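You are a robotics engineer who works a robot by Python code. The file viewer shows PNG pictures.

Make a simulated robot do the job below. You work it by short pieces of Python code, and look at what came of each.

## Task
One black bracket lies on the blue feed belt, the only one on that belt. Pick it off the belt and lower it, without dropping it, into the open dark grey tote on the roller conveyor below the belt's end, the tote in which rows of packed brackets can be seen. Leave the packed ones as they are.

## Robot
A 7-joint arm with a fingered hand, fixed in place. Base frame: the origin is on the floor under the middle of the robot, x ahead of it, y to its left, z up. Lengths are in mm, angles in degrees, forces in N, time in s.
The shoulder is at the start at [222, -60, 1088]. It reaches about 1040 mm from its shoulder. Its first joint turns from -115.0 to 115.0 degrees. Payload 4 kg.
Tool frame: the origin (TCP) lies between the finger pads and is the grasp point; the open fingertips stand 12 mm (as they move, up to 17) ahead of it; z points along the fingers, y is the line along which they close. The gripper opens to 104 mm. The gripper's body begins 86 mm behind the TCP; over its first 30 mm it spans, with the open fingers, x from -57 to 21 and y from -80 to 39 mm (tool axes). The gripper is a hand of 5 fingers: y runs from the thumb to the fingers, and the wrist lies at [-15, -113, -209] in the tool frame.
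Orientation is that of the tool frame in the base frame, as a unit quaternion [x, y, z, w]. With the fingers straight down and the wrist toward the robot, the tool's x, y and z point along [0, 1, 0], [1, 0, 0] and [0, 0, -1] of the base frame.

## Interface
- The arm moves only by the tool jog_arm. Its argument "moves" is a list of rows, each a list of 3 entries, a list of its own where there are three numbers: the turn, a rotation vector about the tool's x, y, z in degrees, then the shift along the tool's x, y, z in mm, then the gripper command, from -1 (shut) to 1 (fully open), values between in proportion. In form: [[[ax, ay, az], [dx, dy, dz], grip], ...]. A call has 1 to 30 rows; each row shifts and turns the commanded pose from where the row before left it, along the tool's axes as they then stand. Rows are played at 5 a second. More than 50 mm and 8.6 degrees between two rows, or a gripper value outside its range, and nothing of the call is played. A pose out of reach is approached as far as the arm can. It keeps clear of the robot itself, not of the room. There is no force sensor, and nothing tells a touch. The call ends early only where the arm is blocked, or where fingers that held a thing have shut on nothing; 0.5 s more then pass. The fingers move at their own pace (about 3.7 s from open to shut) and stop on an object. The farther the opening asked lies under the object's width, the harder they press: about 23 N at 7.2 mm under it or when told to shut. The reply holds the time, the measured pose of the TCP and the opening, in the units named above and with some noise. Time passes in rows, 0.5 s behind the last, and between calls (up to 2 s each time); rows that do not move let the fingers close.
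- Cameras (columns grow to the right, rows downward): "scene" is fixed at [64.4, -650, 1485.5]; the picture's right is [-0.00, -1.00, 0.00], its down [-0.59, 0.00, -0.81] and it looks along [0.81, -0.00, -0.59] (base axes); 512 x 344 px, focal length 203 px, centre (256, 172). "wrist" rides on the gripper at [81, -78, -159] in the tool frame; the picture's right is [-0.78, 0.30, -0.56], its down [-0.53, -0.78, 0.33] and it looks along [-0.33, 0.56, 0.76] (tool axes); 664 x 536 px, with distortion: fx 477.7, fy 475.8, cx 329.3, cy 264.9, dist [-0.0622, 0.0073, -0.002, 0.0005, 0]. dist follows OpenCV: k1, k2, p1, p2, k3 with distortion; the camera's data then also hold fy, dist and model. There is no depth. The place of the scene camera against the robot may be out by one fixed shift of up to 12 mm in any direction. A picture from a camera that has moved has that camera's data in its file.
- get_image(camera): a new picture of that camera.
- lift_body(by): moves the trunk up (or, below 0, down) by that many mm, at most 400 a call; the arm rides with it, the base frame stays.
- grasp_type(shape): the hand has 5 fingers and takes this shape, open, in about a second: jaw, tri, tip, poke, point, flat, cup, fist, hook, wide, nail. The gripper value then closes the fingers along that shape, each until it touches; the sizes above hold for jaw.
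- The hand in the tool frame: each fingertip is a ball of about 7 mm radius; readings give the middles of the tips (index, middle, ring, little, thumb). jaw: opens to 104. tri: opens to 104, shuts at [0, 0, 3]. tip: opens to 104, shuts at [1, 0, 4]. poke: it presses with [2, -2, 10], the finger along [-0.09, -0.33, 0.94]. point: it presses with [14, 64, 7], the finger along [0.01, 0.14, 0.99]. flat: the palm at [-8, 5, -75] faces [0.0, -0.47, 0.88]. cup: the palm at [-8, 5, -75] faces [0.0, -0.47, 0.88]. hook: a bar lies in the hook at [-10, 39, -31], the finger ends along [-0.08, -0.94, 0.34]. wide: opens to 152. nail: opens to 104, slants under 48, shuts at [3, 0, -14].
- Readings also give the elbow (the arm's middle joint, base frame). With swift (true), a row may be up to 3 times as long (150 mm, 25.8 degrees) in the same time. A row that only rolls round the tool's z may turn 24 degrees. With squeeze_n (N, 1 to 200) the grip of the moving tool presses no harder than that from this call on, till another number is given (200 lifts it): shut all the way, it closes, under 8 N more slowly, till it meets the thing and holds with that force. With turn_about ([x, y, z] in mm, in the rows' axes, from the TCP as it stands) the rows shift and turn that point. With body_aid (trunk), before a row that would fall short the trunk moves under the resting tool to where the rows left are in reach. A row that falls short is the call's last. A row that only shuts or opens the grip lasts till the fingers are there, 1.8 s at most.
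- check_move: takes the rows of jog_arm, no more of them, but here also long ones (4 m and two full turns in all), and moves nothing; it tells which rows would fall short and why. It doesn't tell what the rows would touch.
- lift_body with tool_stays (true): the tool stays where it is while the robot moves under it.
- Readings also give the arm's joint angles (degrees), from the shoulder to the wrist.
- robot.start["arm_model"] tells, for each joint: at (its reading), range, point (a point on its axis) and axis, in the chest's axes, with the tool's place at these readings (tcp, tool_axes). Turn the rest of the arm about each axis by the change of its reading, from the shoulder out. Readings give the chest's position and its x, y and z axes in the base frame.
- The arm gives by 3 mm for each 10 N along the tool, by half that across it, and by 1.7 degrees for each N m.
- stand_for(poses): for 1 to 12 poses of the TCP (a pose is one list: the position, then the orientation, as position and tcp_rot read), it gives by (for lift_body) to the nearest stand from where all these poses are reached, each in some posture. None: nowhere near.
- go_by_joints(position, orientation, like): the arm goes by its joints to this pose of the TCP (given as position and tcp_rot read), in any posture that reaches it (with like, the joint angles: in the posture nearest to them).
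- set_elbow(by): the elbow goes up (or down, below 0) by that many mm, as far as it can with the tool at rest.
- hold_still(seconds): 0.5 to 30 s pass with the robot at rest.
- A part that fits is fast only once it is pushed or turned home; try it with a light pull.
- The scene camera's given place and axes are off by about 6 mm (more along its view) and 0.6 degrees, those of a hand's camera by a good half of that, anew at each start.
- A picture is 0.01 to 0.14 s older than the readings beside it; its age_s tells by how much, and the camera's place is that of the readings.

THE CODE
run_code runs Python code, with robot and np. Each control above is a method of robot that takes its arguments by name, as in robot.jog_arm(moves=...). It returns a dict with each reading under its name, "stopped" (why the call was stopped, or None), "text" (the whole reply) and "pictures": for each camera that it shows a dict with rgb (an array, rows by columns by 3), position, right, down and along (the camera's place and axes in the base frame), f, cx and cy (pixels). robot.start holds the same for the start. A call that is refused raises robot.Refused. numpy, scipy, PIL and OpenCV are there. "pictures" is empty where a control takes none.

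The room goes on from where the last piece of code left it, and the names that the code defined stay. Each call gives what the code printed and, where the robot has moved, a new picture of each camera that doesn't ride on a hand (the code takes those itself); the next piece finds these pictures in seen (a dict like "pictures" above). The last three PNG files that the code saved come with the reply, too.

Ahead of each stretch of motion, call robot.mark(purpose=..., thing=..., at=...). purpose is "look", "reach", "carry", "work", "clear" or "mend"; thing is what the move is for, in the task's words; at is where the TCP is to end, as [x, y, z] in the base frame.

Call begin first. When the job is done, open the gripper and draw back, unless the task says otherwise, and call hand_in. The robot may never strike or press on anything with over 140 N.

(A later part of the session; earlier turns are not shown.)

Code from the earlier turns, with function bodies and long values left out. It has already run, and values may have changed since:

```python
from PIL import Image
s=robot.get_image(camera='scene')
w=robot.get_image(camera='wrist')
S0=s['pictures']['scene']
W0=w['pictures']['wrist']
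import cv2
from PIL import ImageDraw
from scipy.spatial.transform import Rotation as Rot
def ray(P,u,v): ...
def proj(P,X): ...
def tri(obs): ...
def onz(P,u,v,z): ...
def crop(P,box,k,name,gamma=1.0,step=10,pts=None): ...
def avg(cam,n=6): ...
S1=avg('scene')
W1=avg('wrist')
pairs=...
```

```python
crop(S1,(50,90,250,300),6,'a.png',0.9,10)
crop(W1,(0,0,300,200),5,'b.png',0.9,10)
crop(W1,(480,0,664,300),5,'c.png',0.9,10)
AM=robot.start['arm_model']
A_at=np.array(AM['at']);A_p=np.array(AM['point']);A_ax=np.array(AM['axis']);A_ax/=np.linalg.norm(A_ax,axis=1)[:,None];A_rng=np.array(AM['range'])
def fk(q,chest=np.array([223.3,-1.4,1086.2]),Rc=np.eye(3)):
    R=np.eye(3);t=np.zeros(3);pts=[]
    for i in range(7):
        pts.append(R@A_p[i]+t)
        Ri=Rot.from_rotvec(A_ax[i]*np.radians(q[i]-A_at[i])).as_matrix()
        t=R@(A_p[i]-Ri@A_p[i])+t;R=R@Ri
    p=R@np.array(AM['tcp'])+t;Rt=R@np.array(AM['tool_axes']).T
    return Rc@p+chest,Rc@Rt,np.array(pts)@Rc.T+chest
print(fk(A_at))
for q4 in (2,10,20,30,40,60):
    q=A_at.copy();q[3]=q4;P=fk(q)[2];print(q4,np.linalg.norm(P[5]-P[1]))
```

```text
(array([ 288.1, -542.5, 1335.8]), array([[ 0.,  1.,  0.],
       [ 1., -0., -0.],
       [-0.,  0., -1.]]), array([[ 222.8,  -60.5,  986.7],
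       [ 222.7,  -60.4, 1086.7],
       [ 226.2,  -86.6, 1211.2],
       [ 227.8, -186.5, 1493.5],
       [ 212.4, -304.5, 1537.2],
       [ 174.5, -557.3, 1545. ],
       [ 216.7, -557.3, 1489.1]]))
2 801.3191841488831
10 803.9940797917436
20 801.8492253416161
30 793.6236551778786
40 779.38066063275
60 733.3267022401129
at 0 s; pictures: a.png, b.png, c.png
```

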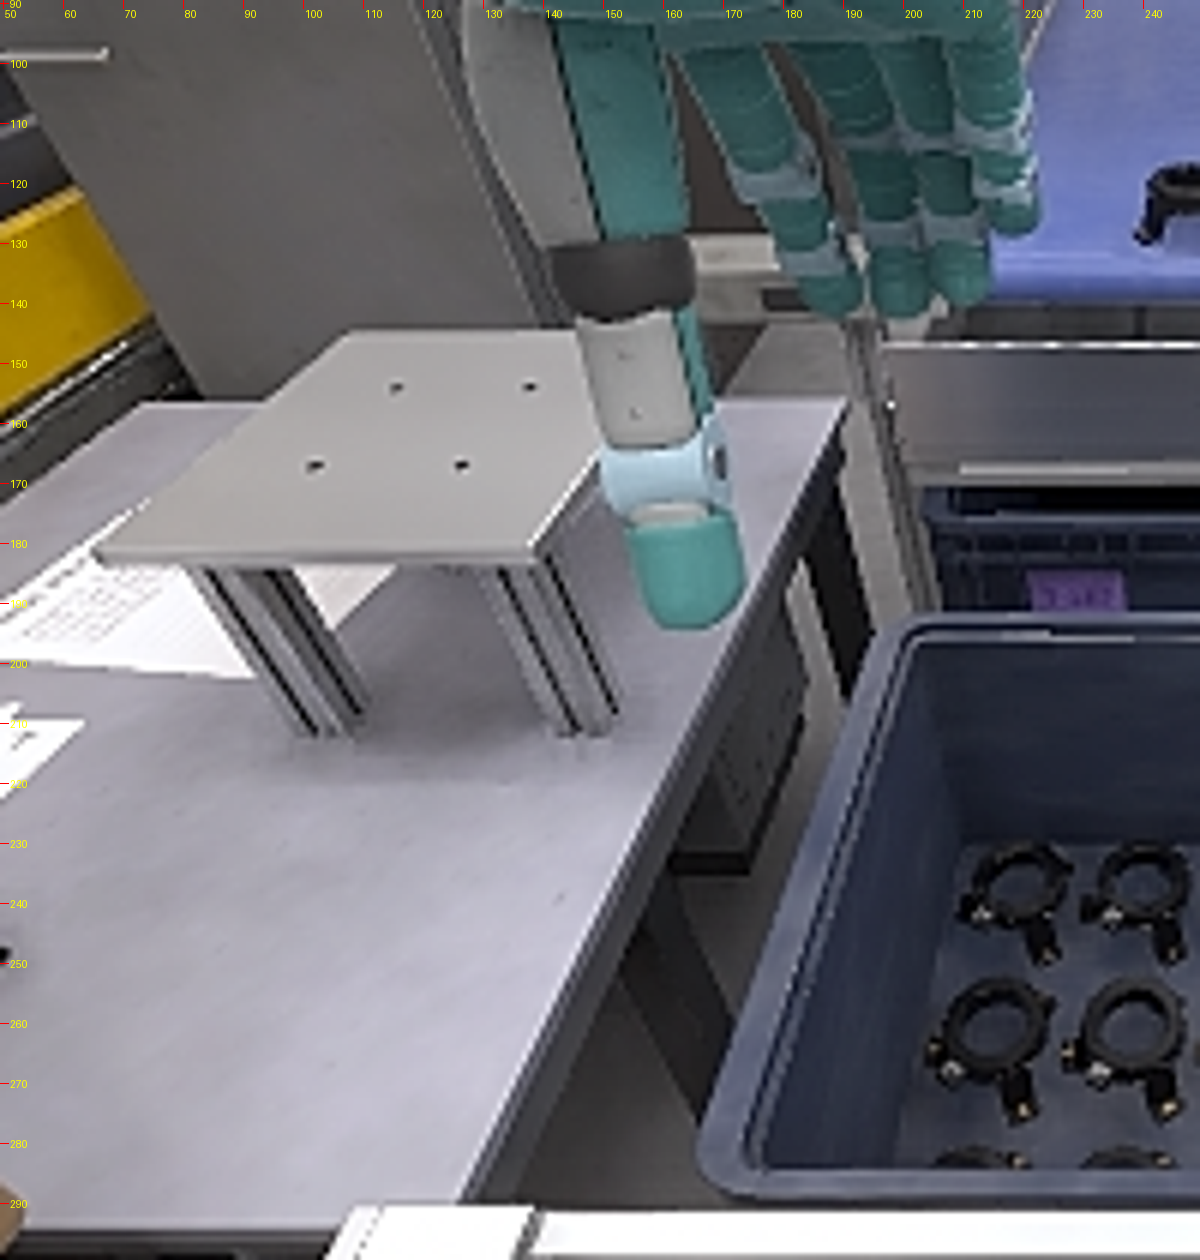

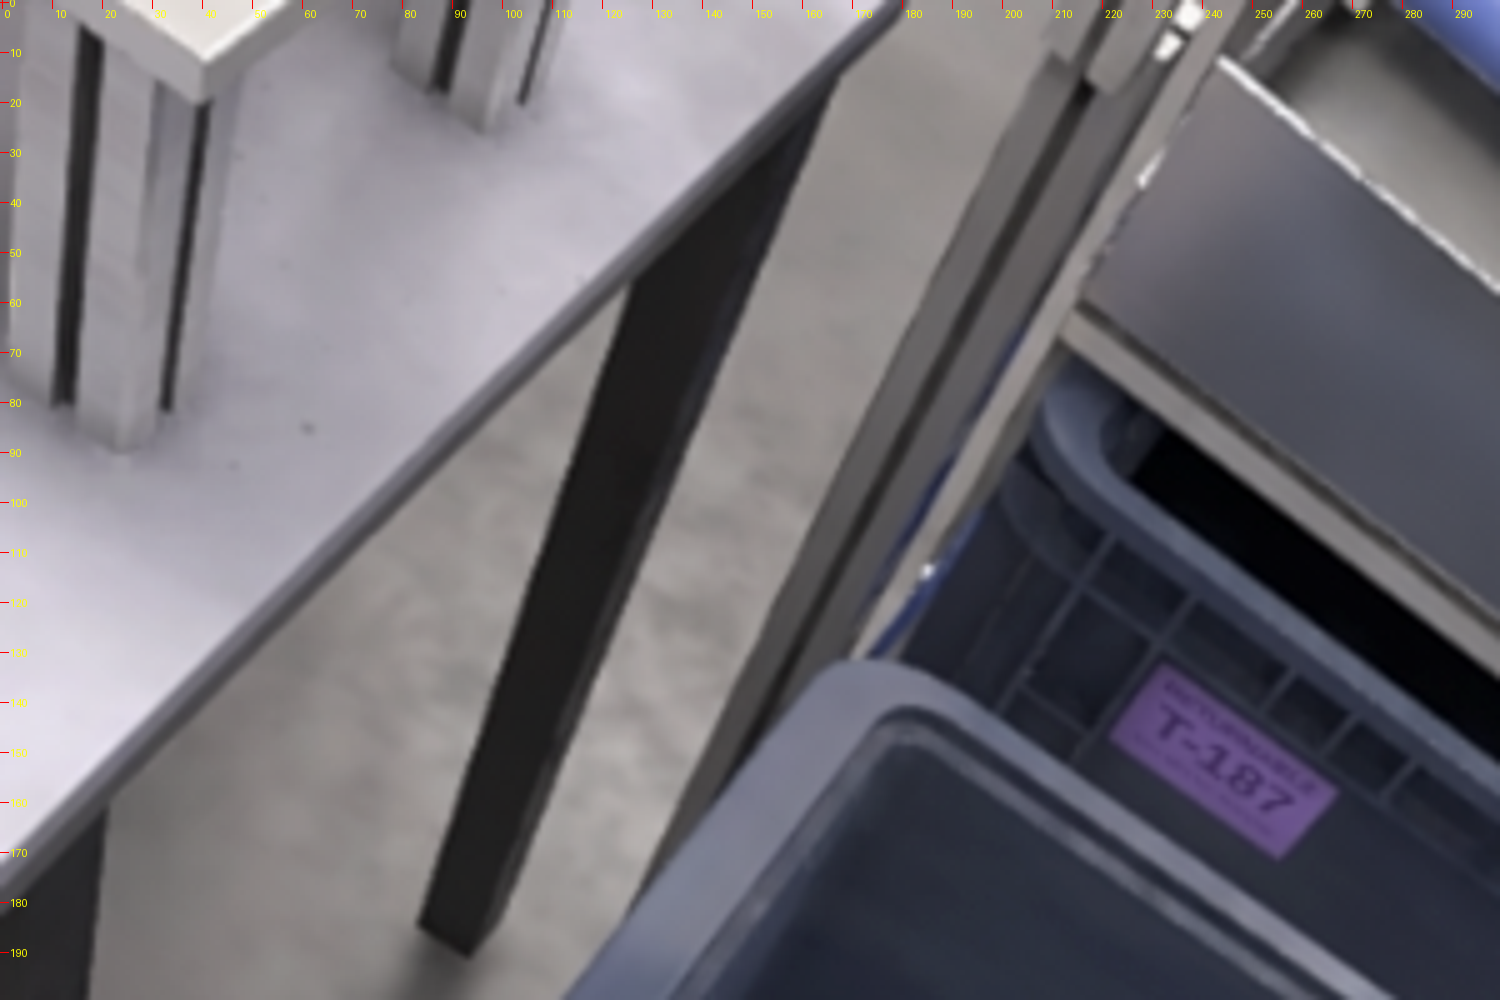

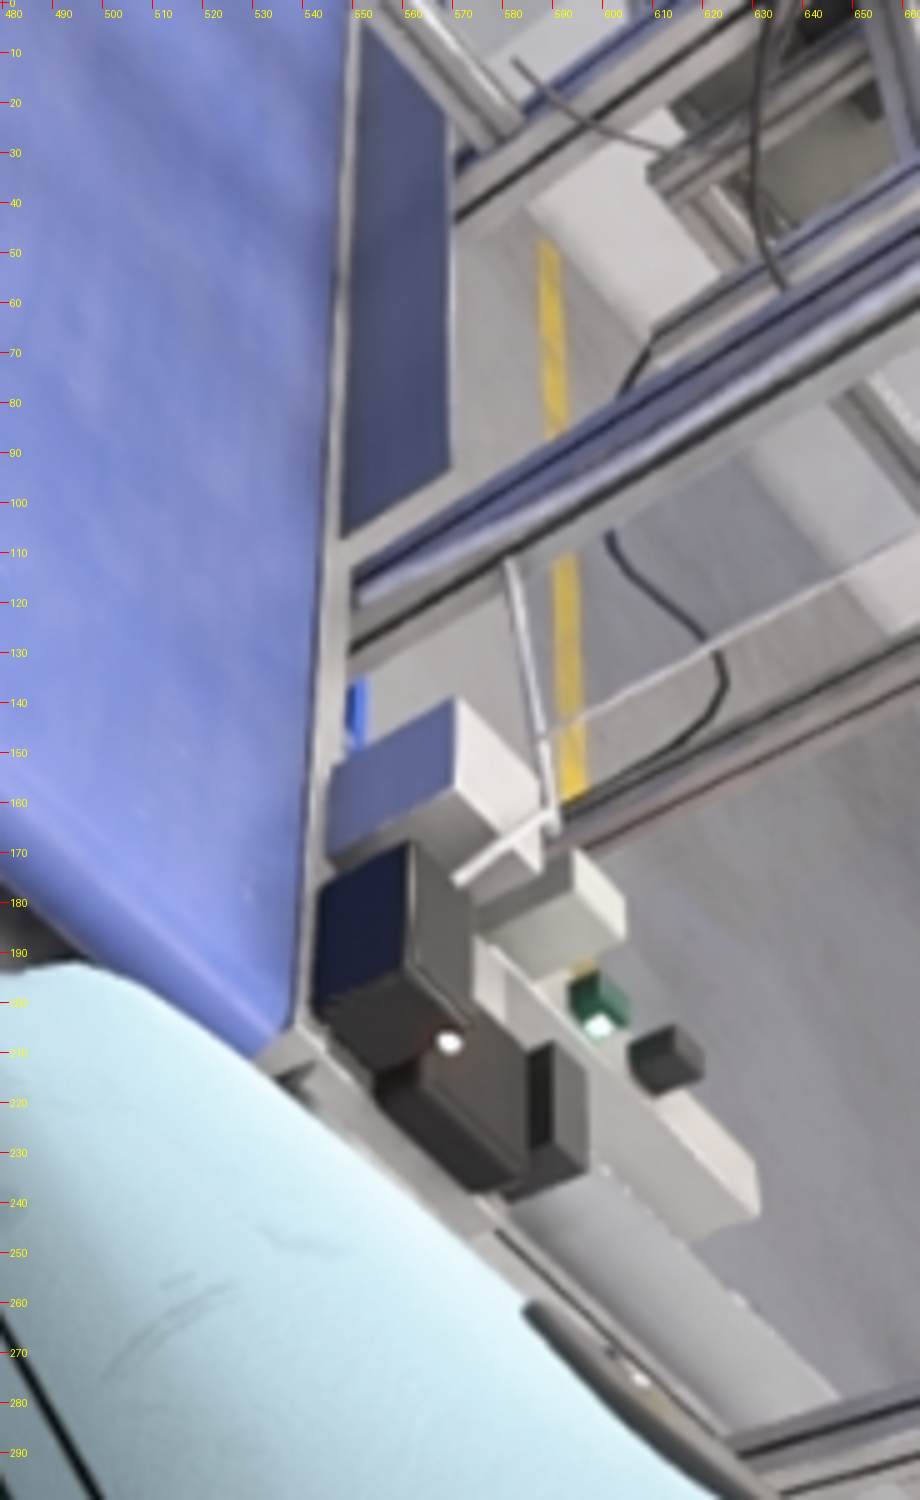

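```python
from scipy.optimize import least_squares
VIEWS={'S':S1,'W1':W1}
OBS={}
def add(k,**kw): OBS.setdefault(k,{}).update(kw)
for k,(a,b) in {'footL':((239.8,128.2),(370.8,33.8)),'footR':((255.8,128),(404.8,64.8)),'ring':((248,119.3),(405.3,28.5)),'clip':((255.3,117.8),(422.3,36.5)),
'r1_1':((217.5,236.3),(160.8,243.2)),'r1_3':((259.2,236),(248,296.5)),'r1_5':((301,236),(324.5,343)),'r2_1':((213.5,260.5),(126.5,295.3)),'r2_3':((259.7,260.3),(222.7,349.5)),'r2_5':((306.2,260),(306,396)),
'f1_1':((222.3,248),(154.8,274)),'f1_2':((243.3,248),(200,300.5)),'f1_3':((264.4,248),(242.5,325.2)),'f1_4':((285,248),(280.8,348.5)),
'f2_1':((218,274),(121,328)),'f2_2':((242,274),(171.7,354.5)),'f2_3':((265.3,274),(216.5,379.3)),'f2_4':((288.7,274),(259.8,402)),'f2_5':((312.5,274),(300.8,423)),
'g2_3':((248.2,264.4),(193.2,341)),'g2_4':((270.7,264.3),(237,365.3)),
'floorFR':((326,229.5),(369,352.5)),'floorFL':((208,229.5),(144,210)),'lamp':((347,123.5),(569.5,207.8)),'shieldTL':((195,147),(243.5,11.5)),'labTL':((218.7,184.6),(232.3,132.2)),'labTR':((234.5,184.6),(267,158)),
'standC':((136,181),(40,12)),'standF':((147.5,212),(24,90)),'spot':((141,239),(0,0)),'profC':((324.7,263),(372,516)),'rimFL':((200.3,193.7),(178.5,140.7))}.items():
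    if k!='spot': add(k,S=a,W1=b)
def adj(P,d):
    Q=dict(P);M=np.stack([P['right'],P['down'],P['along']],1)
    M2=M@Rot.from_rotvec(np.radians(d[3:6])).as_matrix()
    Q['position']=P['position']+M@d[:3];Q['right'],Q['down'],Q['along']=M2.T
    return Q
R0=Rot.from_quat([.707,.707,0,0]).as_matrix();p0=np.array([288,-544,1336.1])
KNOWN=[('S',p0+R0@np.array(t),uv,2.0) for t,uv in [([-0.4,-59.1,2.0],(162.3,186)),([6.4,57.3,2.6],(186.3,137.5)),([-11.6,59.4,3.9],(197.7,137.5)),([-28.4,58.7,.6],(207.7,135.7)),([-43.2,56.6,-18.8],(215.7,124.3))]]
LEVEL=[['r1_1','r1_3','r1_5','r2_1','r2_3','r2_5'],[k for k in OBS if k[0] in 'fg' and k[1] in '12'],['footL','footR'],['floorFR','floorFL']]
def bundle(show=True):
    keys=[k for k in OBS if len(OBS[k])>1]
    X0=np.array([tri([(VIEWS[v],*uv) for v,uv in OBS[k].items()])[0] for k in keys])
    wn=[v for v in VIEWS if v!='S']
    def cams(x):
        C={'S':adj(VIEWS['S'],x[:6])}
        for i,v in enumerate(wn): C[v]=adj(VIEWS[v],x[6:12]+x[12+6*i:18+6*i])
        return C
    n0=12+6*len(wn)
    def res(x):
        C=cams(x);X=dict(zip(keys,x[n0:].reshape(-1,3)));r=[]
        for v in C:
            ks=[k for k in keys if v in OBS[k]]
            if ks: r+=list(((proj(C[v],[X[k] for k in ks])-np.array([OBS[k][v] for k in ks]))/(0.4 if v=='S' else 0.6)).ravel())
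        for v,P,uv,sg in KNOWN: r+=list((proj(C[v],P)[0]-uv)/sg)
        for L in LEVEL:
            z=np.array([X[k][2] for k in L if k in X]);r+=list((z-z.mean())/1.5)
        r+=list(x[:12]/np.array([6,6,8,.5,.5,.5,2.5,2.5,3.5,.3,.3,.3]))
        r+=list(x[12:n0]/np.tile([.4,.4,.4,.06,.06,.06],len(wn)))
        return np.array(r)
    s=least_squares(res,np.r_[np.zeros(n0),X0.ravel()])
    cov=np.linalg.inv(s.jac.T@s.jac);sd=np.sqrt(np.diag(cov))
    X=dict(zip(keys,s.x[n0:].reshape(-1,3)));C=cams(s.x)
    if show:
        print('cost',s.cost,np.round(s.x[:12],2).tolist())
        for i,k in enumerate(keys): print(k,X[k],sd[n0+3*i:n0+3*i+3],[round(float(np.linalg.norm(proj(C[v],X[k])[0]-uv)),1) for v,uv in OBS[k].items()])
    return C,X,s.x
C,X,xx=bundle()
```

```text
cost 20.77135658240239 [-6.72, 8.4, 9.67, -0.27, 0.05, -0.04, 0.66, -0.23, -5.51, 0.05, 0.03, -0.01]
footL [ 954.6 -569.5 1072.9] [20.   3.8 10.1] [0.2, 0.2]
footR [ 953.9 -645.7 1073.3] [20.   4.5 10.1] [0.3, 0.1]
ring [ 981.  -608.9 1106.2] [21.4  4.2  9.8] [0.0, 0.0]
clip [1003.4 -643.3 1105.1] [22.1  4.7  9.9] [0.1, 0.1]
r1_1 [ 589.8 -486.5  756.5] [11.   3.9 17.1] [0.4, 0.4]
r1_3 [ 590.6 -660.2  756.6] [11.1  4.5 17.1] [0.4, 0.4]
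r1_5 [ 590.9 -833.9  756.3] [11.3  8.  17.1] [0.4, 0.4]
r2_1 [ 482.6 -486.1  756.3] [ 8.5  3.7 17. ] [0.2, 0.2]
r2_3 [ 482.6 -660.2  756.6] [ 8.6  4.4 17. ] [0.3, 0.3]
r2_5 [ 482.5 -833.8  756.7] [ 8.8  7.9 17.1] [0.2, 0.2]
f1_1 [ 547.3 -506.9  734.8] [10.   3.7 17.5] [0.5, 0.4]
f1_2 [ 547.5 -593.4  734.9] [10.   3.7 17.5] [0.1, 0.1]
f1_3 [ 547.7 -679.9  735. ] [10.1  4.8 17.5] [0.1, 0.1]
f1_4 [ 546.5 -763.9  735.3] [10.2  6.4 17.5] [0.2, 0.2]
f2_1 [ 441.  -506.2  735.1] [ 7.6  3.5 17.4] [0.3, 0.3]
f2_2 [ 441.9 -594.2  735. ] [ 7.7  3.6 17.4] [0.1, 0.1]
f2_3 [ 441.  -678.9  735.1] [ 7.7  4.7 17.4] [0.1, 0.2]
f2_4 [ 441.  -764.9  735.2] [ 7.8  6.4 17.5] [0.2, 0.2]
f2_5 [ 441.4 -852.2  735.3] [ 8.   8.3 17.5] [0.3, 0.4]
g2_3 [ 478.7 -615.2  734.8] [ 8.5  3.8 17.4] [0.2, 0.2]
g2_4 [ 478.6 -701.1  735. ] [ 8.6  5.1 17.5] [0.1, 0.1]
floorFR [ 641.5 -955.2  728.5] [13.8 11.9 19.7] [0.7, 0.8]
floorFL [ 642.1 -433.7  729.3] [13.2  4.8 19.7] [0.4, 0.3]
lamp [  915.  -1048.2  1112.2] [19.3 13.   9.3] [0.3, 0.2]
shieldTL [ 790.3 -399.6 1067. ] [16.   5.  10.4] [0.3, 0.3]
labTL [ 761.  -480.5  892.2] [15.9  4.  15.1] [0.1, 0.1]
labTR [ 761.6 -550.3  891.1] [15.7  3.6 14.9] [0.0, 0.0]
standC [ 603.1 -238.9 1039.8] [11.1  8.1 10.8] [0.1, 0.1]
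standF [ 611.4 -225.6  880.6] [12.1  8.9 15.6] [0.5, 0.4]
profC [ 284.6 -781.2 1086.7] [3.9 4.9 7.5] [0.1, 0.1]
rimFL [ 654.1 -425.4  930.6] [12.2  4.4 13.1] [1.1, 0.9]
at 0 s; pictures: none, as the robot has not moved
```

```python
crop(S1,(150,0,450,200),5,'a.png',0.9,10,pts=proj(C['S'],[[790,-400,z] for z in range(900,1700,50)]))
def rect(P,z,xr,yr,k,name=None,gamma=.7,step=20,polys=()):
    xs=np.arange(xr[1],xr[0],-1/k);ys=np.arange(yr[1],yr[0],-1/k)
    Y,Xg=np.meshgrid(ys,xs);G=np.stack([Xg,Y,np.full_like(Y,z)],-1).reshape(-1,3)-P['position']
    c=np.stack([G@P['right'],G@P['down'],G@P['along']],1);x=c[:,0]/c[:,2];y=c[:,1]/c[:,2]
    if 'dist' in P:
        k1,k2,p1,p2,_=P['dist'];r2=x*x+y*y;f=1+k1*r2+k2*r2*r2
        x,y=x*f+2*p1*x*y+p2*(r2+2*x*x),y*f+p1*(r2+2*y*y)+2*p2*x*y
    u=(x*P['f']+P['cx']).reshape(Y.shape).astype('f4');v=(y*P.get('fy',P['f'])+P['cy']).reshape(Y.shape).astype('f4')
    a=cv2.remap(P['rgb'],u,v,cv2.INTER_CUBIC);a=(255*(a/255.)**gamma).astype(np.uint8)
    im=Image.fromarray(a);d=ImageDraw.Draw(im)
    for x in range(-(-xr[0]//step)*step,xr[1],step):
        r=(xr[1]-x)*k;d.line([(0,r),(8,r)],fill='red');d.text((10,r-5),str(x),fill='yellow')
    for y in range(-(-yr[0]//step)*step,yr[1],step):
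        c=(yr[1]-y)*k;d.line([(c,0),(c,8)],fill='red');d.text((c+2,8),str(y),fill='yellow')
    for pl in polys: d.line([((yr[1]-p[1])*k,(xr[1]-p[0])*k) for p in pl],fill='lime')
    if name: im.save(name)
    return im
rect(C['W1'],735,(290,680),(-990,-410),2.6,'b.png')
rect(C['W1'],762,(290,680),(-990,-410),2.6,'c.png')
for n,uv,z in [('prof2',(389,219),1087),('prof2b',(403,219),1087),('prof1r',(359,263),1087),('bar',(250,291),1070),('barL',(138,291),1070),('barLL',(109,291),1070),('rimNL',(174,284),932),('rimNLo',(165,289),932),('rimFR',(338,194),932),('rimR',(379,276),932),('tab',(189,156),880),('tabN',(124,290),880)]: print(n,onz(C['S'],*uv,z))
print(tri([(C['S'],389,219),(C['W1'],501,464)]))
```

```text
prof2 [ 396.7 -969.2 1087. ]
prof2b [  396.7 -1003.4  1087. ]
prof1r [ 284.5 -849.7 1087. ]
bar [ 240.  -633.1 1070. ]
barL [ 240.5 -424.5 1070. ]
barLL [ 240.6 -370.6 1070. ]
rimNL [ 316.5 -434.2  932. ]
rimNLo [ 304.4 -415.4  932. ]
rimFR [ 654.8 -966.7  932. ]
rimR [ 335.6 -970.7  932. ]
tab [1019.6 -278.   880. ]
tabN [ 324.8 -281.7  880. ]
(array([ 415.1, -987.3, 1064.2]), [1.0, 1.0])
at 0 s; pictures: a.png, b.png, c.png
```

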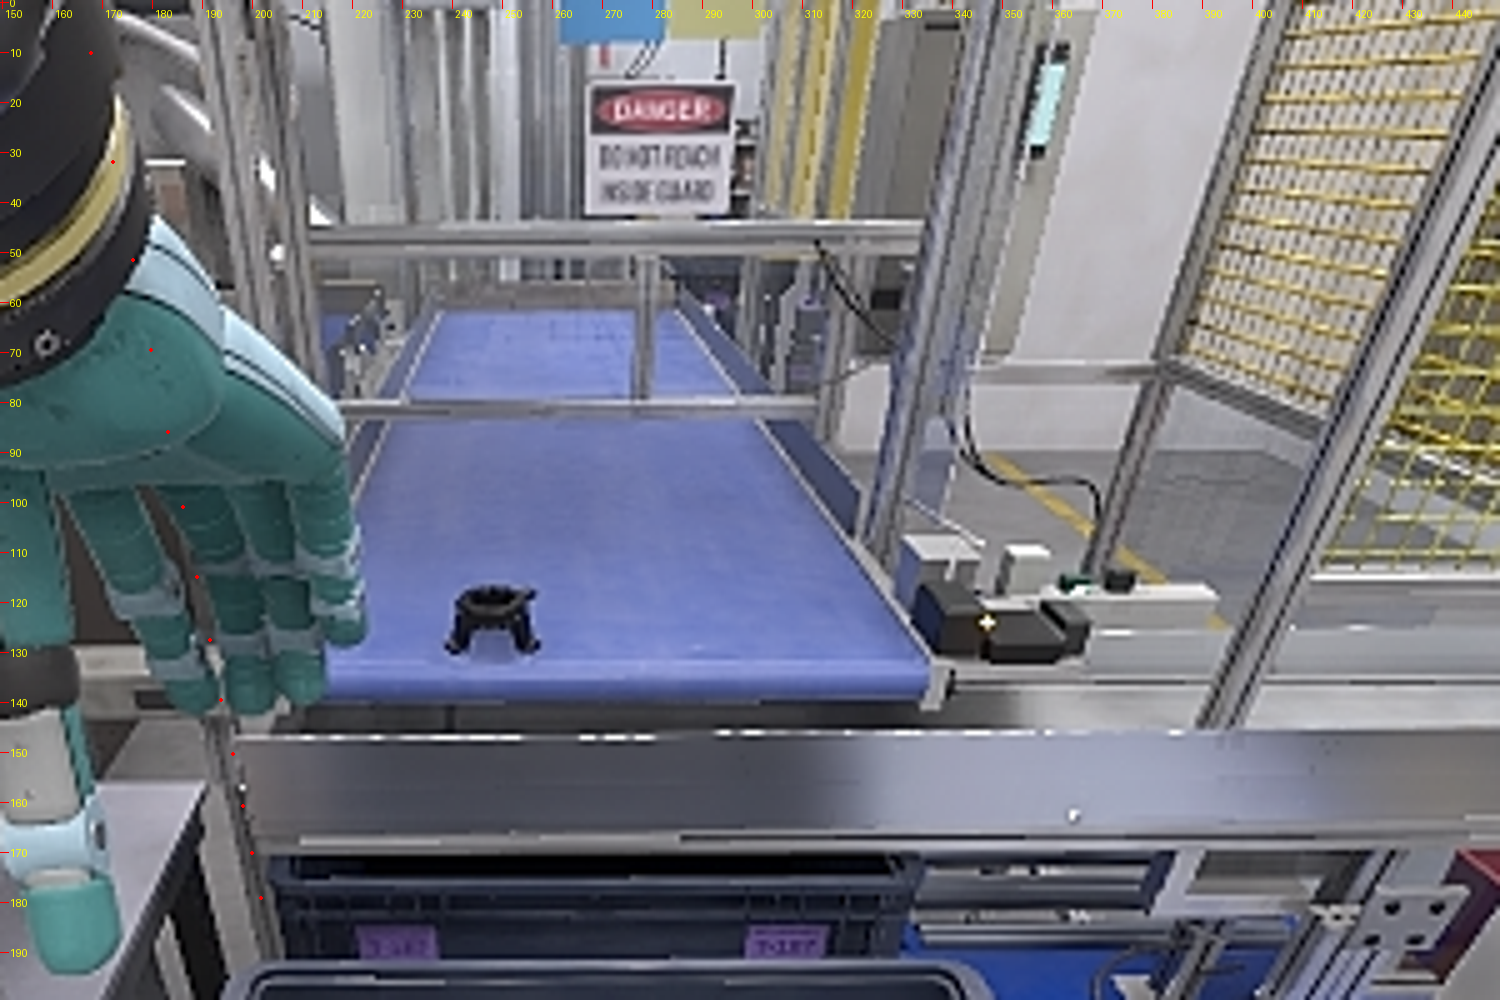

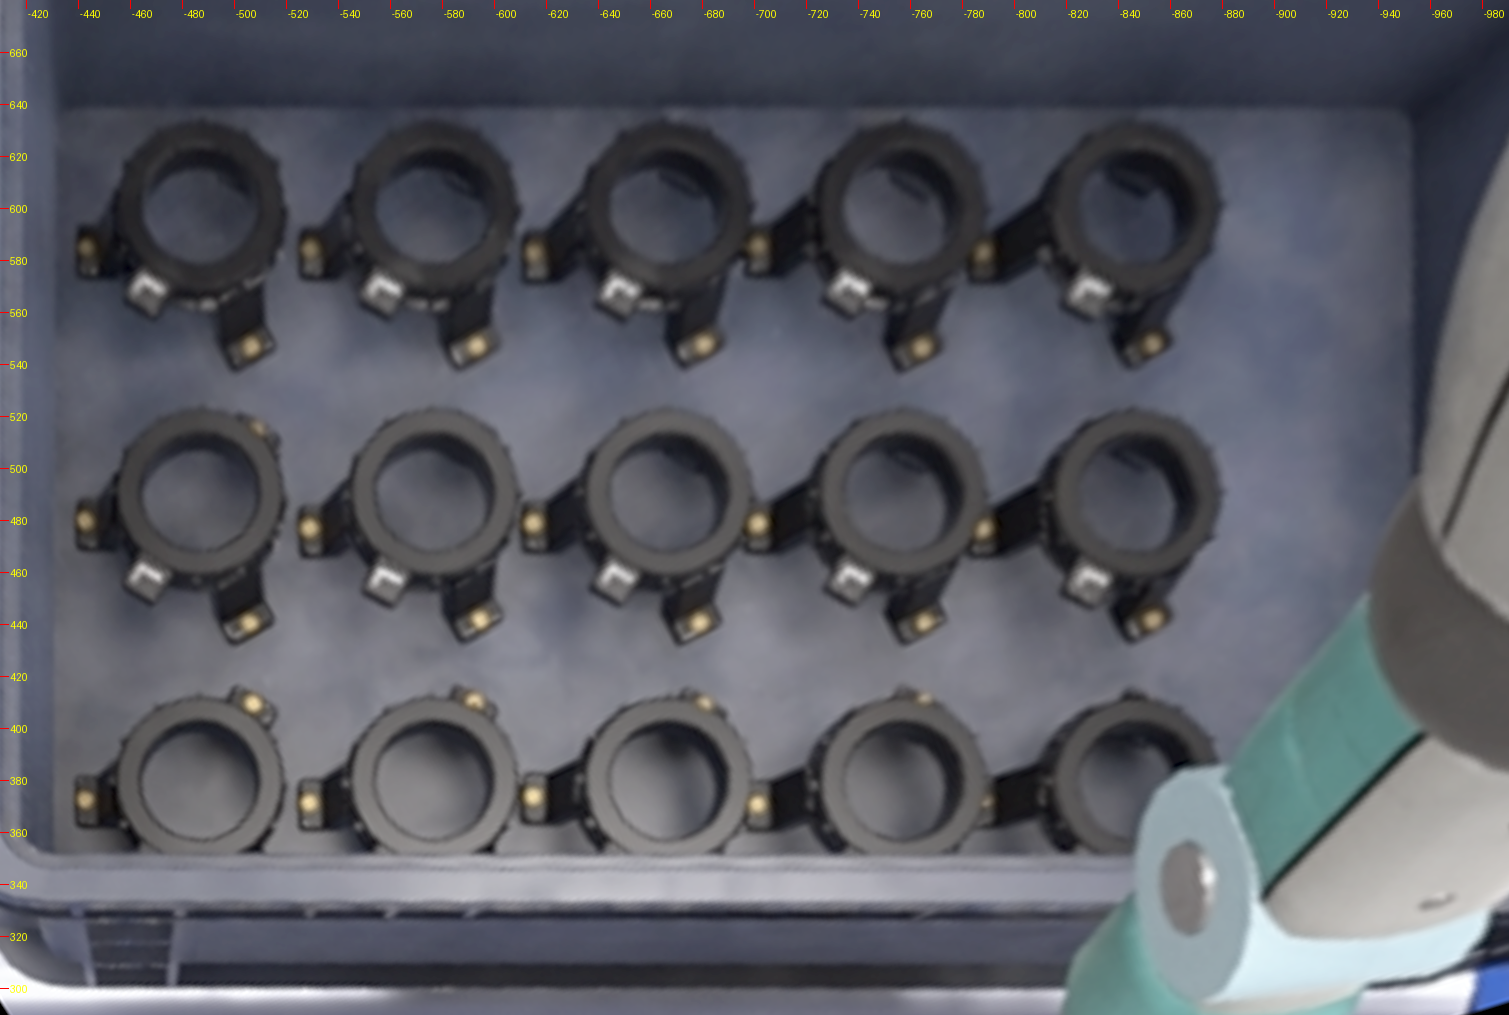

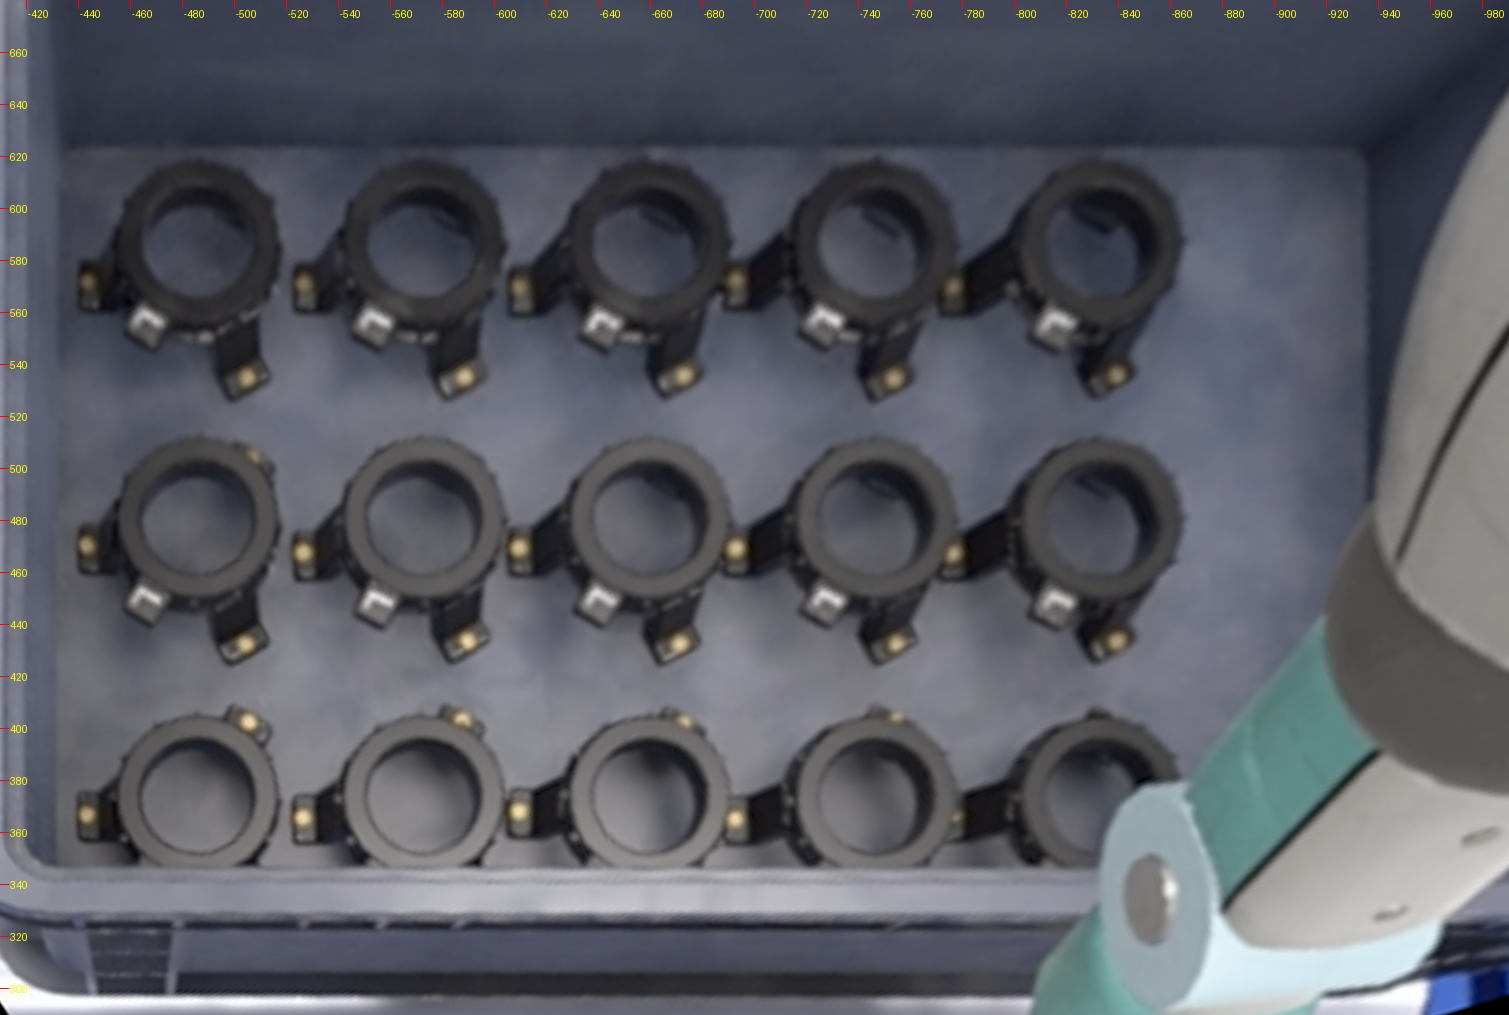

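```python
def ori(al,th,pi=0):
    # al: azimuth of closing line, th: lean of wrist toward tool +x, pi: fingers higher than thumb
    return (Rot.from_euler('z',al,degrees=True)*Rot.from_euler('y',-pi,degrees=True)*Rot.from_euler('x',-th,degrees=True)).as_matrix()@np.array([[0,1,0],[1,0,0],[0,0,-1.]])
def pose(p,R): return list(map(float,p))+list(map(float,Rot.from_matrix(R).as_quat()))
WR=np.array([-15,-113,-209.]);SH=np.array([222.7,-60.4,1086.7])
for p,al,th in [((981,-609,1098),30,25),((981,-609,1098),30,30),((981,-609,1098),30,35),((981,-609,1098),30,40),((981,-609,1098),30,45),((981,-609,1098),0,0),((532,-908,755),0,25),((532,-908,755),0,30),((532,-908,755),0,35),((532,-908,755),0,40),((532,-908,755),0,0)]:
    R=ori(al,th);wv=np.array(p)+R@WR
    try: r=robot.stand_for(poses=[pose(p,R)]);t=r['text']
    except Exception as e: t=str(e)
    print(p,al,th,wv,round(np.linalg.norm(wv-SH)),round(np.linalg.norm((wv-SH)[:2])),t.replace('\n',' | '))
def outline(c,a):  # a: azimuth of clip
    pts=[[33*np.cos(t),33*np.sin(t)] for t in np.linspace(0,2*np.pi,90)]
    def box(az,r0,r1,w):
        u=np.array([np.cos(np.radians(az)),np.sin(np.radians(az))]);v=np.array([-u[1],u[0]])
        return [u*r-v*w for r in np.linspace(r0,r1,8)]+[u*r1+v*s for s in np.linspace(-w,w,10)]+[u*r+v*w for r in np.linspace(r1,r0,8)]
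    for d in(60,180,300):pts+=box(a+d,31,47,10)
    pts+=box(a,31,43,6)
    return np.array(pts)+c
from scipy.spatial import cKDTree
T=cKDTree(np.vstack([outline(np.array([x,-830.5]),150) for x in(373,479,585)]))
for a in range(-150,-29,10):
    out=[]
    for xr in (range(440,500,2),range(500,560,2),range(560,600,2)):
        best=(-9,)
        for x in xr:
            for y in range(-925,-899,1):
                o=outline(np.array([x,y]),a);c=min(T.query(o)[0].min(),o[:,1].min()+956,641-o[:,0].max())
                if c>best[0]:best=(round(float(c),1),x,y)
        out.append(best)
    print(a,out)
```

```text
(981, -609, 1098) 30 25 [ 845.8 -600.8 1293.8] 850 825 by: None
(981, -609, 1098) 30 30 [ 837.4 -586.3 1286.5] 833 809 by: None
(981, -609, 1098) 30 35 [ 829.3 -572.3 1277.8] 816 794 by: None
(981, -609, 1098) 30 40 [ 821.7 -559.1 1267.7] 800 779 by: None
(981, -609, 1098) 30 45 [ 814.5 -546.7 1256.4] 785 766 by: None
(981, -609, 1098) 0 0 [ 868. -624. 1307.] 885 857 by: None
(532, -908, 755) 0 25 [ 419.  -833.3  950.8] 809 797 by: None
(532, -908, 755) 0 30 [ 419.  -816.5  943.5] 794 781 by: None
(532, -908, 755) 0 35 [ 419.  -800.4  934.8] 781 766 by: -100.0
(532, -908, 755) 0 40 [ 419.  -785.1  924.7] 768 751 by: -100.0
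(532, -908, 755) 0 0 [ 419. -923.  964.] 893 885 by: None
-150 [(7.6, 458, -901), (8.2, 532, -900), (7.6, 564, -901)]
-140 [(7.0, 498, -901), (7.0, 500, -901), (6.0, 576, -902)]
-130 [(4.4, 480, -904), (6.5, 504, -901), (4.4, 586, -904)]
-120 [(4.0, 486, -906), (6.9, 512, -903), (4.0, 592, -906)]
-110 [(4.4, 448, -909), (6.5, 518, -907), (3.7, 598, -909)]
-100 [(2.6, 454, -910), (4.8, 524, -907), (2.6, 560, -910)]
-90 [(2.0, 456, -911), (5.0, 532, -907), (2.0, 562, -911)]
-80 [(2.6, 460, -910), (4.8, 540, -907), (2.6, 566, -910)]
-70 [(6.5, 440, -907), (6.5, 546, -907), (3.7, 572, -909)]
-60 [(6.9, 446, -903), (6.9, 552, -903), (4.0, 578, -906)]
-50 [(6.5, 454, -901), (6.4, 558, -901), (6.5, 560, -901)]
-40 [(7.0, 456, -901), (6.6, 532, -901), (7.0, 562, -901)]
-30 [(7.6, 458, -901), (8.2, 532, -900), (7.6, 564, -901)]
at 0 s; pictures: scene
```

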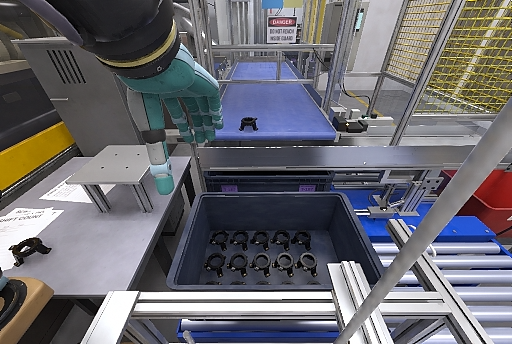

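```python
from scipy.spatial.transform import Slerp
CUR={'p':p0.copy(),'R':R0.copy()}
def rows_from(poses,grips,p=None,R=None):
    p=CUR['p'] if p is None else p;R=CUR['R'] if R is None else R;rows=[]
    if np.isscalar(grips): grips=[grips]*len(poses)
    for (q,Q),g in zip(poses,grips):
        rows.append([np.degrees(Rot.from_matrix(R.T@Q).as_rotvec()).round(4).tolist(),(R.T@(np.array(q)-p)).round(3).tolist(),float(g)]);p,R=np.array(q,float),Q
    return rows
def line(pa,Ra,pb,Rb,n,ease=False):
    s=np.arange(1,n+1)/n
    if ease: s=0.5*s+0.5*(3*s*s-2*s**3)
    sl=Slerp([0,1],Rot.from_matrix([Ra,Rb]))
    return [(np.array(pa)*(1-t)+np.array(pb)*t,sl(min(t,1)).as_matrix()) for t in s]
for p,al,th,pi in [((981,-609,1098),30,35,0),((981,-609,1098),30,40,0),((981,-609,1098),30,45,0),((981,-609,1098),30,45,5),((981,-609,1098),30,55,0),((960,-594,1098),-36,0,20),((960,-594,1098),-36,0,30),((532,-908,755),0,35,0),((532,-908,755),0,40,0)]:
    R=ori(al,th,pi);wv=np.array(p)+R@WR
    r=robot.check_move(moves=rows_from(line(p0,R0,p,R,20),1))
    print(p,al,th,pi,round(np.linalg.norm(wv-SH)),r['text'],'|',robot.stand_for(poses=[pose(p,R)])['text'],'\n')
```

```text
(981, -609, 1098) 30 35 0 816 would fall short: row 20 (row 20: the arm is stretched; short by 19.0 mm and 1.0 degrees; no clear posture reaches the last pose from here; it does with the tool turned by [-26.0, -15.0, 0.0] degrees about the base axes; with body_aid the robot looks for a place from which the rows are in reach)
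fingertips at the last pose, as now bent (base frame): [[1029.0, -576.0, 1093.0], [1037.0, -588.0, 1102.0], [1043.0, -598.0, 1115.0], [1042.0, -600.0, 1139.0], [930.0, -638.0, 1097.0]] | by: None 

(981, -609, 1098) 30 40 0 800 every row is in reach
fingertips at the last pose, as now bent (base frame): [[1029.0, -576.0, 1092.0], [1037.0, -587.0, 1102.0], [1042.0, -596.0, 1116.0], [1040.0, -596.0, 1140.0], [930.0, -638.0, 1096.0]] | by: None 

(981, -609, 1098) 30 45 0 785 every row is in reach
fingertips at the last pose, as now bent (base frame): [[1030.0, -577.0, 1092.0], [1037.0, -587.0, 1104.0], [1042.0, -595.0, 1118.0], [1038.0, -594.0, 1142.0], [930.0, -638.0, 1097.0]] | by: None 

(981, -609, 1098) 30 45 5 778 every row is in reach
fingertips at the last pose, as now bent (base frame): [[1030.0, -577.0, 1097.0], [1036.0, -588.0, 1109.0], [1040.0, -596.0, 1123.0], [1035.0, -596.0, 1147.0], [930.0, -638.0, 1092.0]] | by: None 

(981, -609, 1098) 30 55 0 756 every row is in reach
fingertips at the last pose, as now bent (base frame): [[1030.0, -577.0, 1092.0], [1037.0, -586.0, 1105.0], [1040.0, -592.0, 1121.0], [1035.0, -587.0, 1145.0], [930.0, -638.0, 1097.0]] | by: 0.0 

(960, -594, 1098) -36 0 20 752 every row is in reach
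fingertips at the last pose, as now bent (base frame): [[1008.0, -620.0, 1116.0], [999.0, -634.0, 1115.0], [988.0, -647.0, 1119.0], [972.0, -655.0, 1136.0], [915.0, -560.0, 1077.0]] | by: 0.0 

(960, -594, 1098) -36 0 30 721 every row is in reach
fingertips at the last pose, as now bent (base frame): [[1005.0, -618.0, 1125.0], [996.0, -633.0, 1124.0], [984.0, -645.0, 1128.0], [966.0, -651.0, 1143.0], [919.0, -563.0, 1067.0]] | by: 0.0 

(532, -908, 755) 0 35 0 781 every row is in reach
fingertips at the last pose, as now bent (base frame): [[590.0, -903.0, 749.0], [591.0, -918.0, 758.0], [591.0, -929.0, 771.0], [589.0, -931.0, 795.0], [473.0, -907.0, 753.0]] | by: -100.0 

(532, -908, 755) 0 40 0 768 every row is in reach
fingertips at the last pose, as now bent (base frame): [[590.0, -904.0, 749.0], [591.0, -917.0, 759.0], [591.0, -928.0, 773.0], [589.0, -927.0, 797.0], [473.0, -908.0, 754.0]] | by: -100.0
at 0 s; pictures: scene
```

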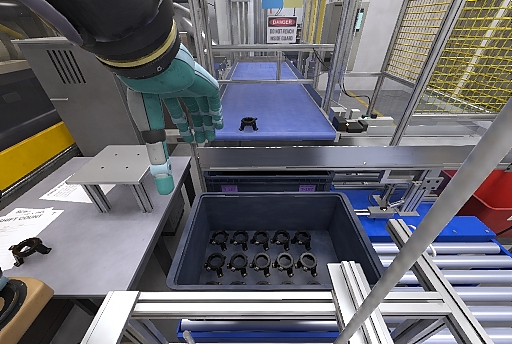

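```python
def show(r): print({k:v for k,v in r.items() if k not in('pictures','text','chest axes')})
def play(poses,grips,**kw):
    rows=rows_from(poses,grips)
    c=robot.check_move(moves=rows)
    if 'every row is in reach' not in c['text']: print(c['text']);return None
    r=robot.jog_arm(moves=rows,**kw)
    if r['stopped'] is None: CUR['p'],CUR['R']=np.array(poses[-1][0],float),poses[-1][1]
    else: CUR['p'],CUR['R']=np.array(r['position']),Rot.from_quat(r['tcp_rot']).as_matrix();print(r['text'])
    show(r);print('err',np.array(r['position'])-poses[-1][0],np.degrees(Rot.from_matrix(Rot.from_quat(r['tcp_rot']).as_matrix()@poses[-1][1].T).as_rotvec()))
    return r
Rg=ori(30,40,2);G=np.array([981,-609,1098.])
pre=G-120*Rg[:,2]
mid=line(p0,R0,pre,Rg,10)[5]
print(pre,mid[0],mid[0]+mid[1]@WR,mid[0]+mid[1]@np.array([81,-78,-159]))
robot.mark(purpose='reach',thing='black bracket on the blue feed belt',at=G.tolist())
r=robot.grasp_type(shape='tri');show(r)
r=play(line(p0,R0,*mid,14,True),np.linspace(1,.75,14))
S2=avg('scene');W2=avg('wrist')
Image.fromarray(S2['rgb']).resize((1536,1032),Image.LANCZOS).save('s.png')
crop(W2,(0,0,664,536),2,'w.png',.9,20)
```

```text
[ 939.7 -543.8 1189.9] [ 679.  -543.9 1248.4] [ 537.6 -514.9 1437.7] [ 555.4 -438.2 1355.5]
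{'stopped': None, 'time': 0.9, 'position': [287.9, -544.1, 1336.1], 'tcp_rot': [0.707, 0.707, 0.0, -0.001], 'width': 102.2, 'shape': 'tri', 'fingertips': [[8.0, 57.8, 3.1], [-9.0, 58.5, 3.9], [-25.0, -7.2, -49.6], [-35.8, -9.2, -55.2], [-0.4, -59.1, 2.0]], 'joint angles': [82.5, 12.1, -16.5, 76.7, 40.2, 96.5, -95.7], 'elbow': [225.9, -185.3, 1494.1], 'trunk travel left (down, up)': [-623.0, 287.0], 'chest position': [223.3, -1.4, 1086.2]}
{'stopped': None, 'time': 5.0, 'position': [680.1, -543.2, 1249.6], 'tcp_rot': [0.581, 0.787, -0.095, 0.185], 'width': 90.8, 'shape': 'tri', 'fingertips': [[8.9, 53.7, 4.2], [-8.5, 53.4, 3.9], [-24.9, -7.6, -55.6], [-35.7, -7.8, -62.1], [0.4, -53.1, 2.8]], 'joint angles': [55.0, 18.9, -0.3, 82.6, 42.6, 51.4, -99.8], 'elbow': [321.8, -204.8, 1474.4], "joints allow a turn about the tool's z of": [50.0, -90.0], 'trunk travel left (down, up)': [-623.0, 287.0], 'chest position': [223.6, -1.3, 1086.1]}
err [1.1 0.7 1.2] [0.2 0.1 0. ]
at 5 s; pictures: scene, s.png, w.png
```

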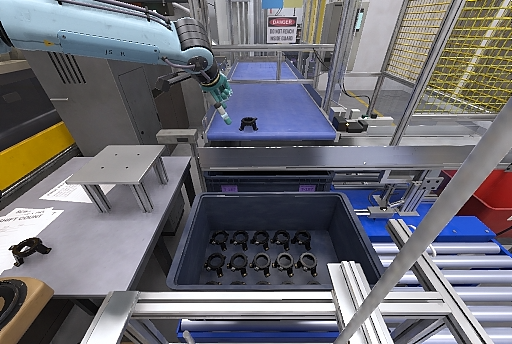

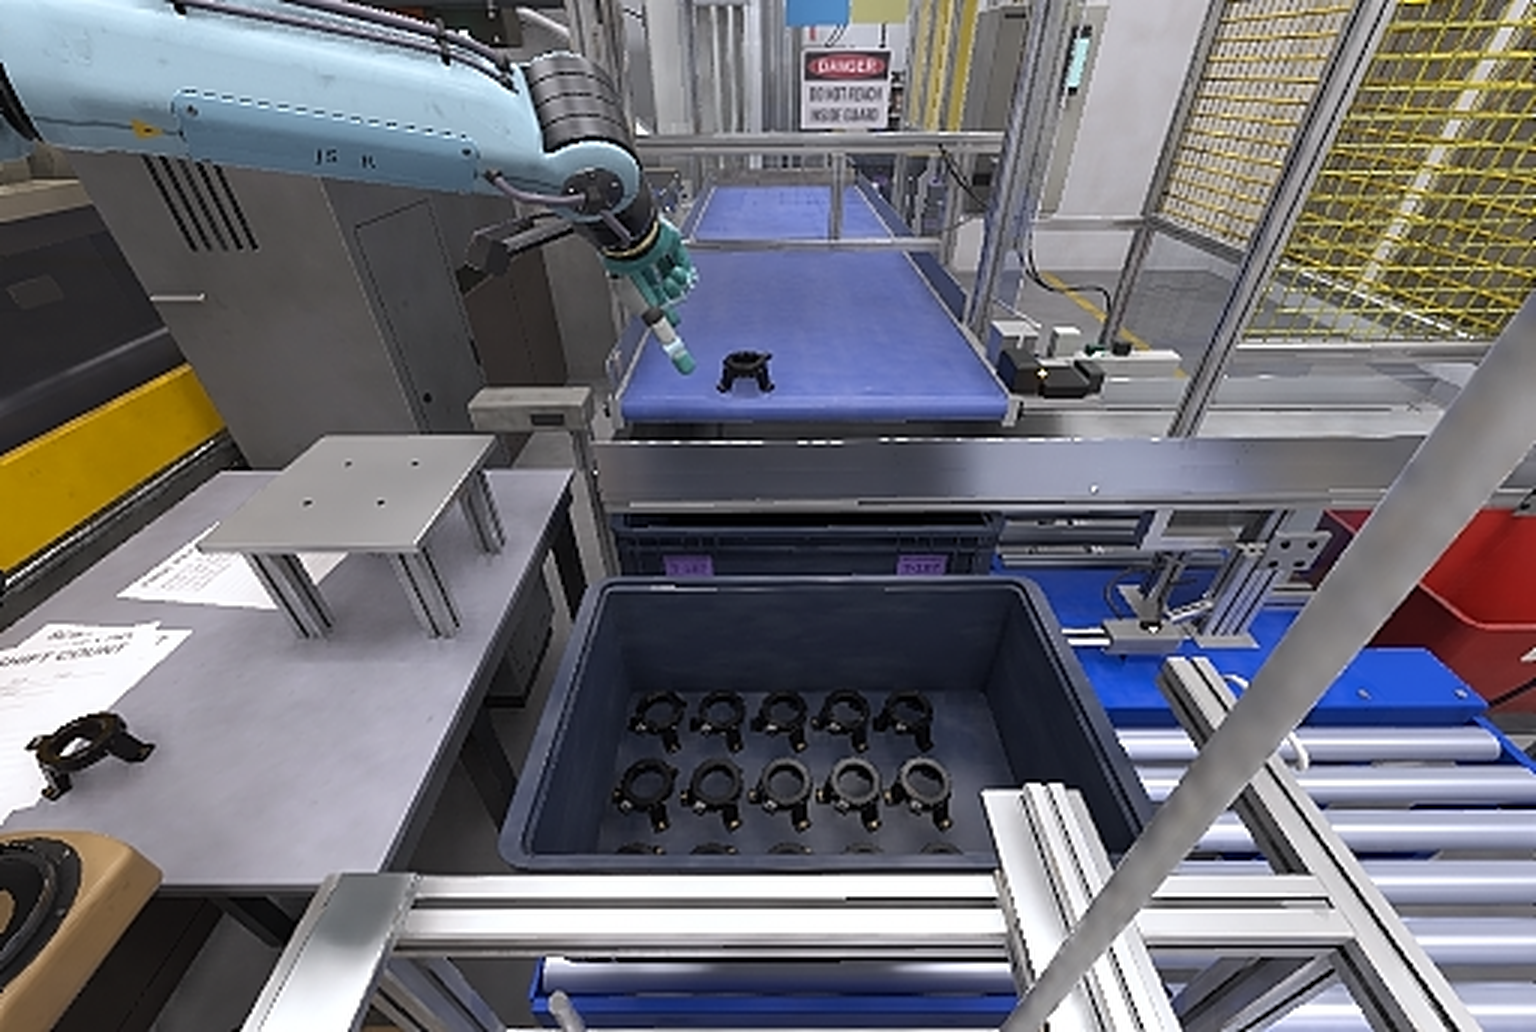

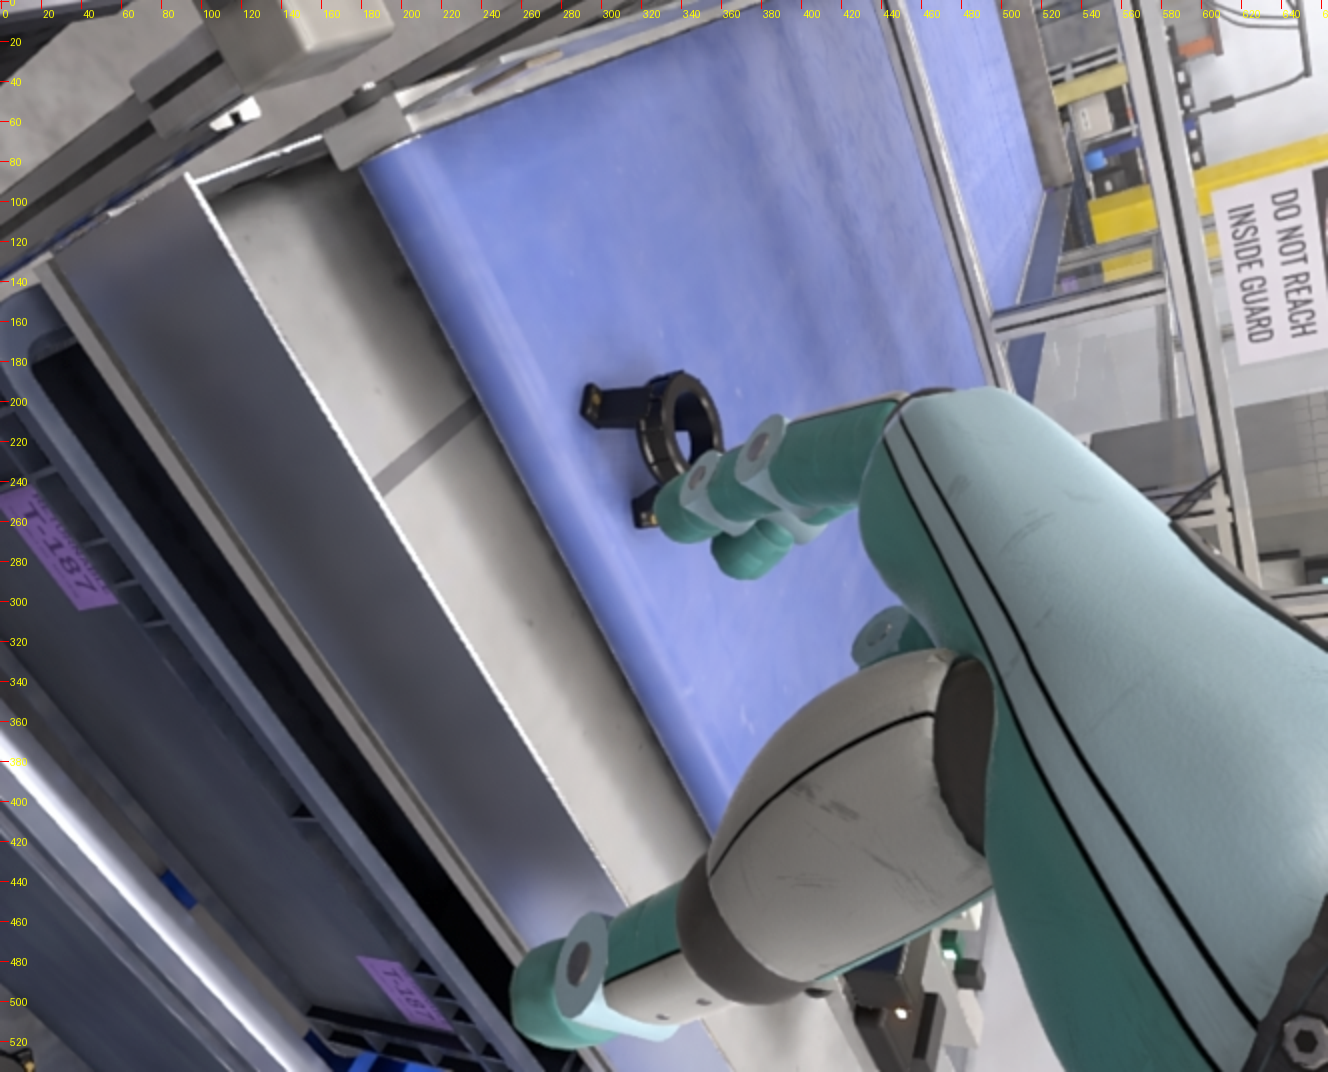

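```python
crop(W2,(280,175,375,275),11,'a.png',0.7,5)
crop(W2,(0,60,260,320),5,'b.png',0.8,10)
crop(S2,(140,50,260,160),12,'c.png',0.8,5,pts=proj(C['S'],np.array(r['position'])+np.array(r['fingertips']+[[81,-78,-159],list(WR)])@Rot.from_quat(r['tcp_rot']).as_matrix().T))
```

```text
at 5 s; pictures: a.png, b.png, c.png
```

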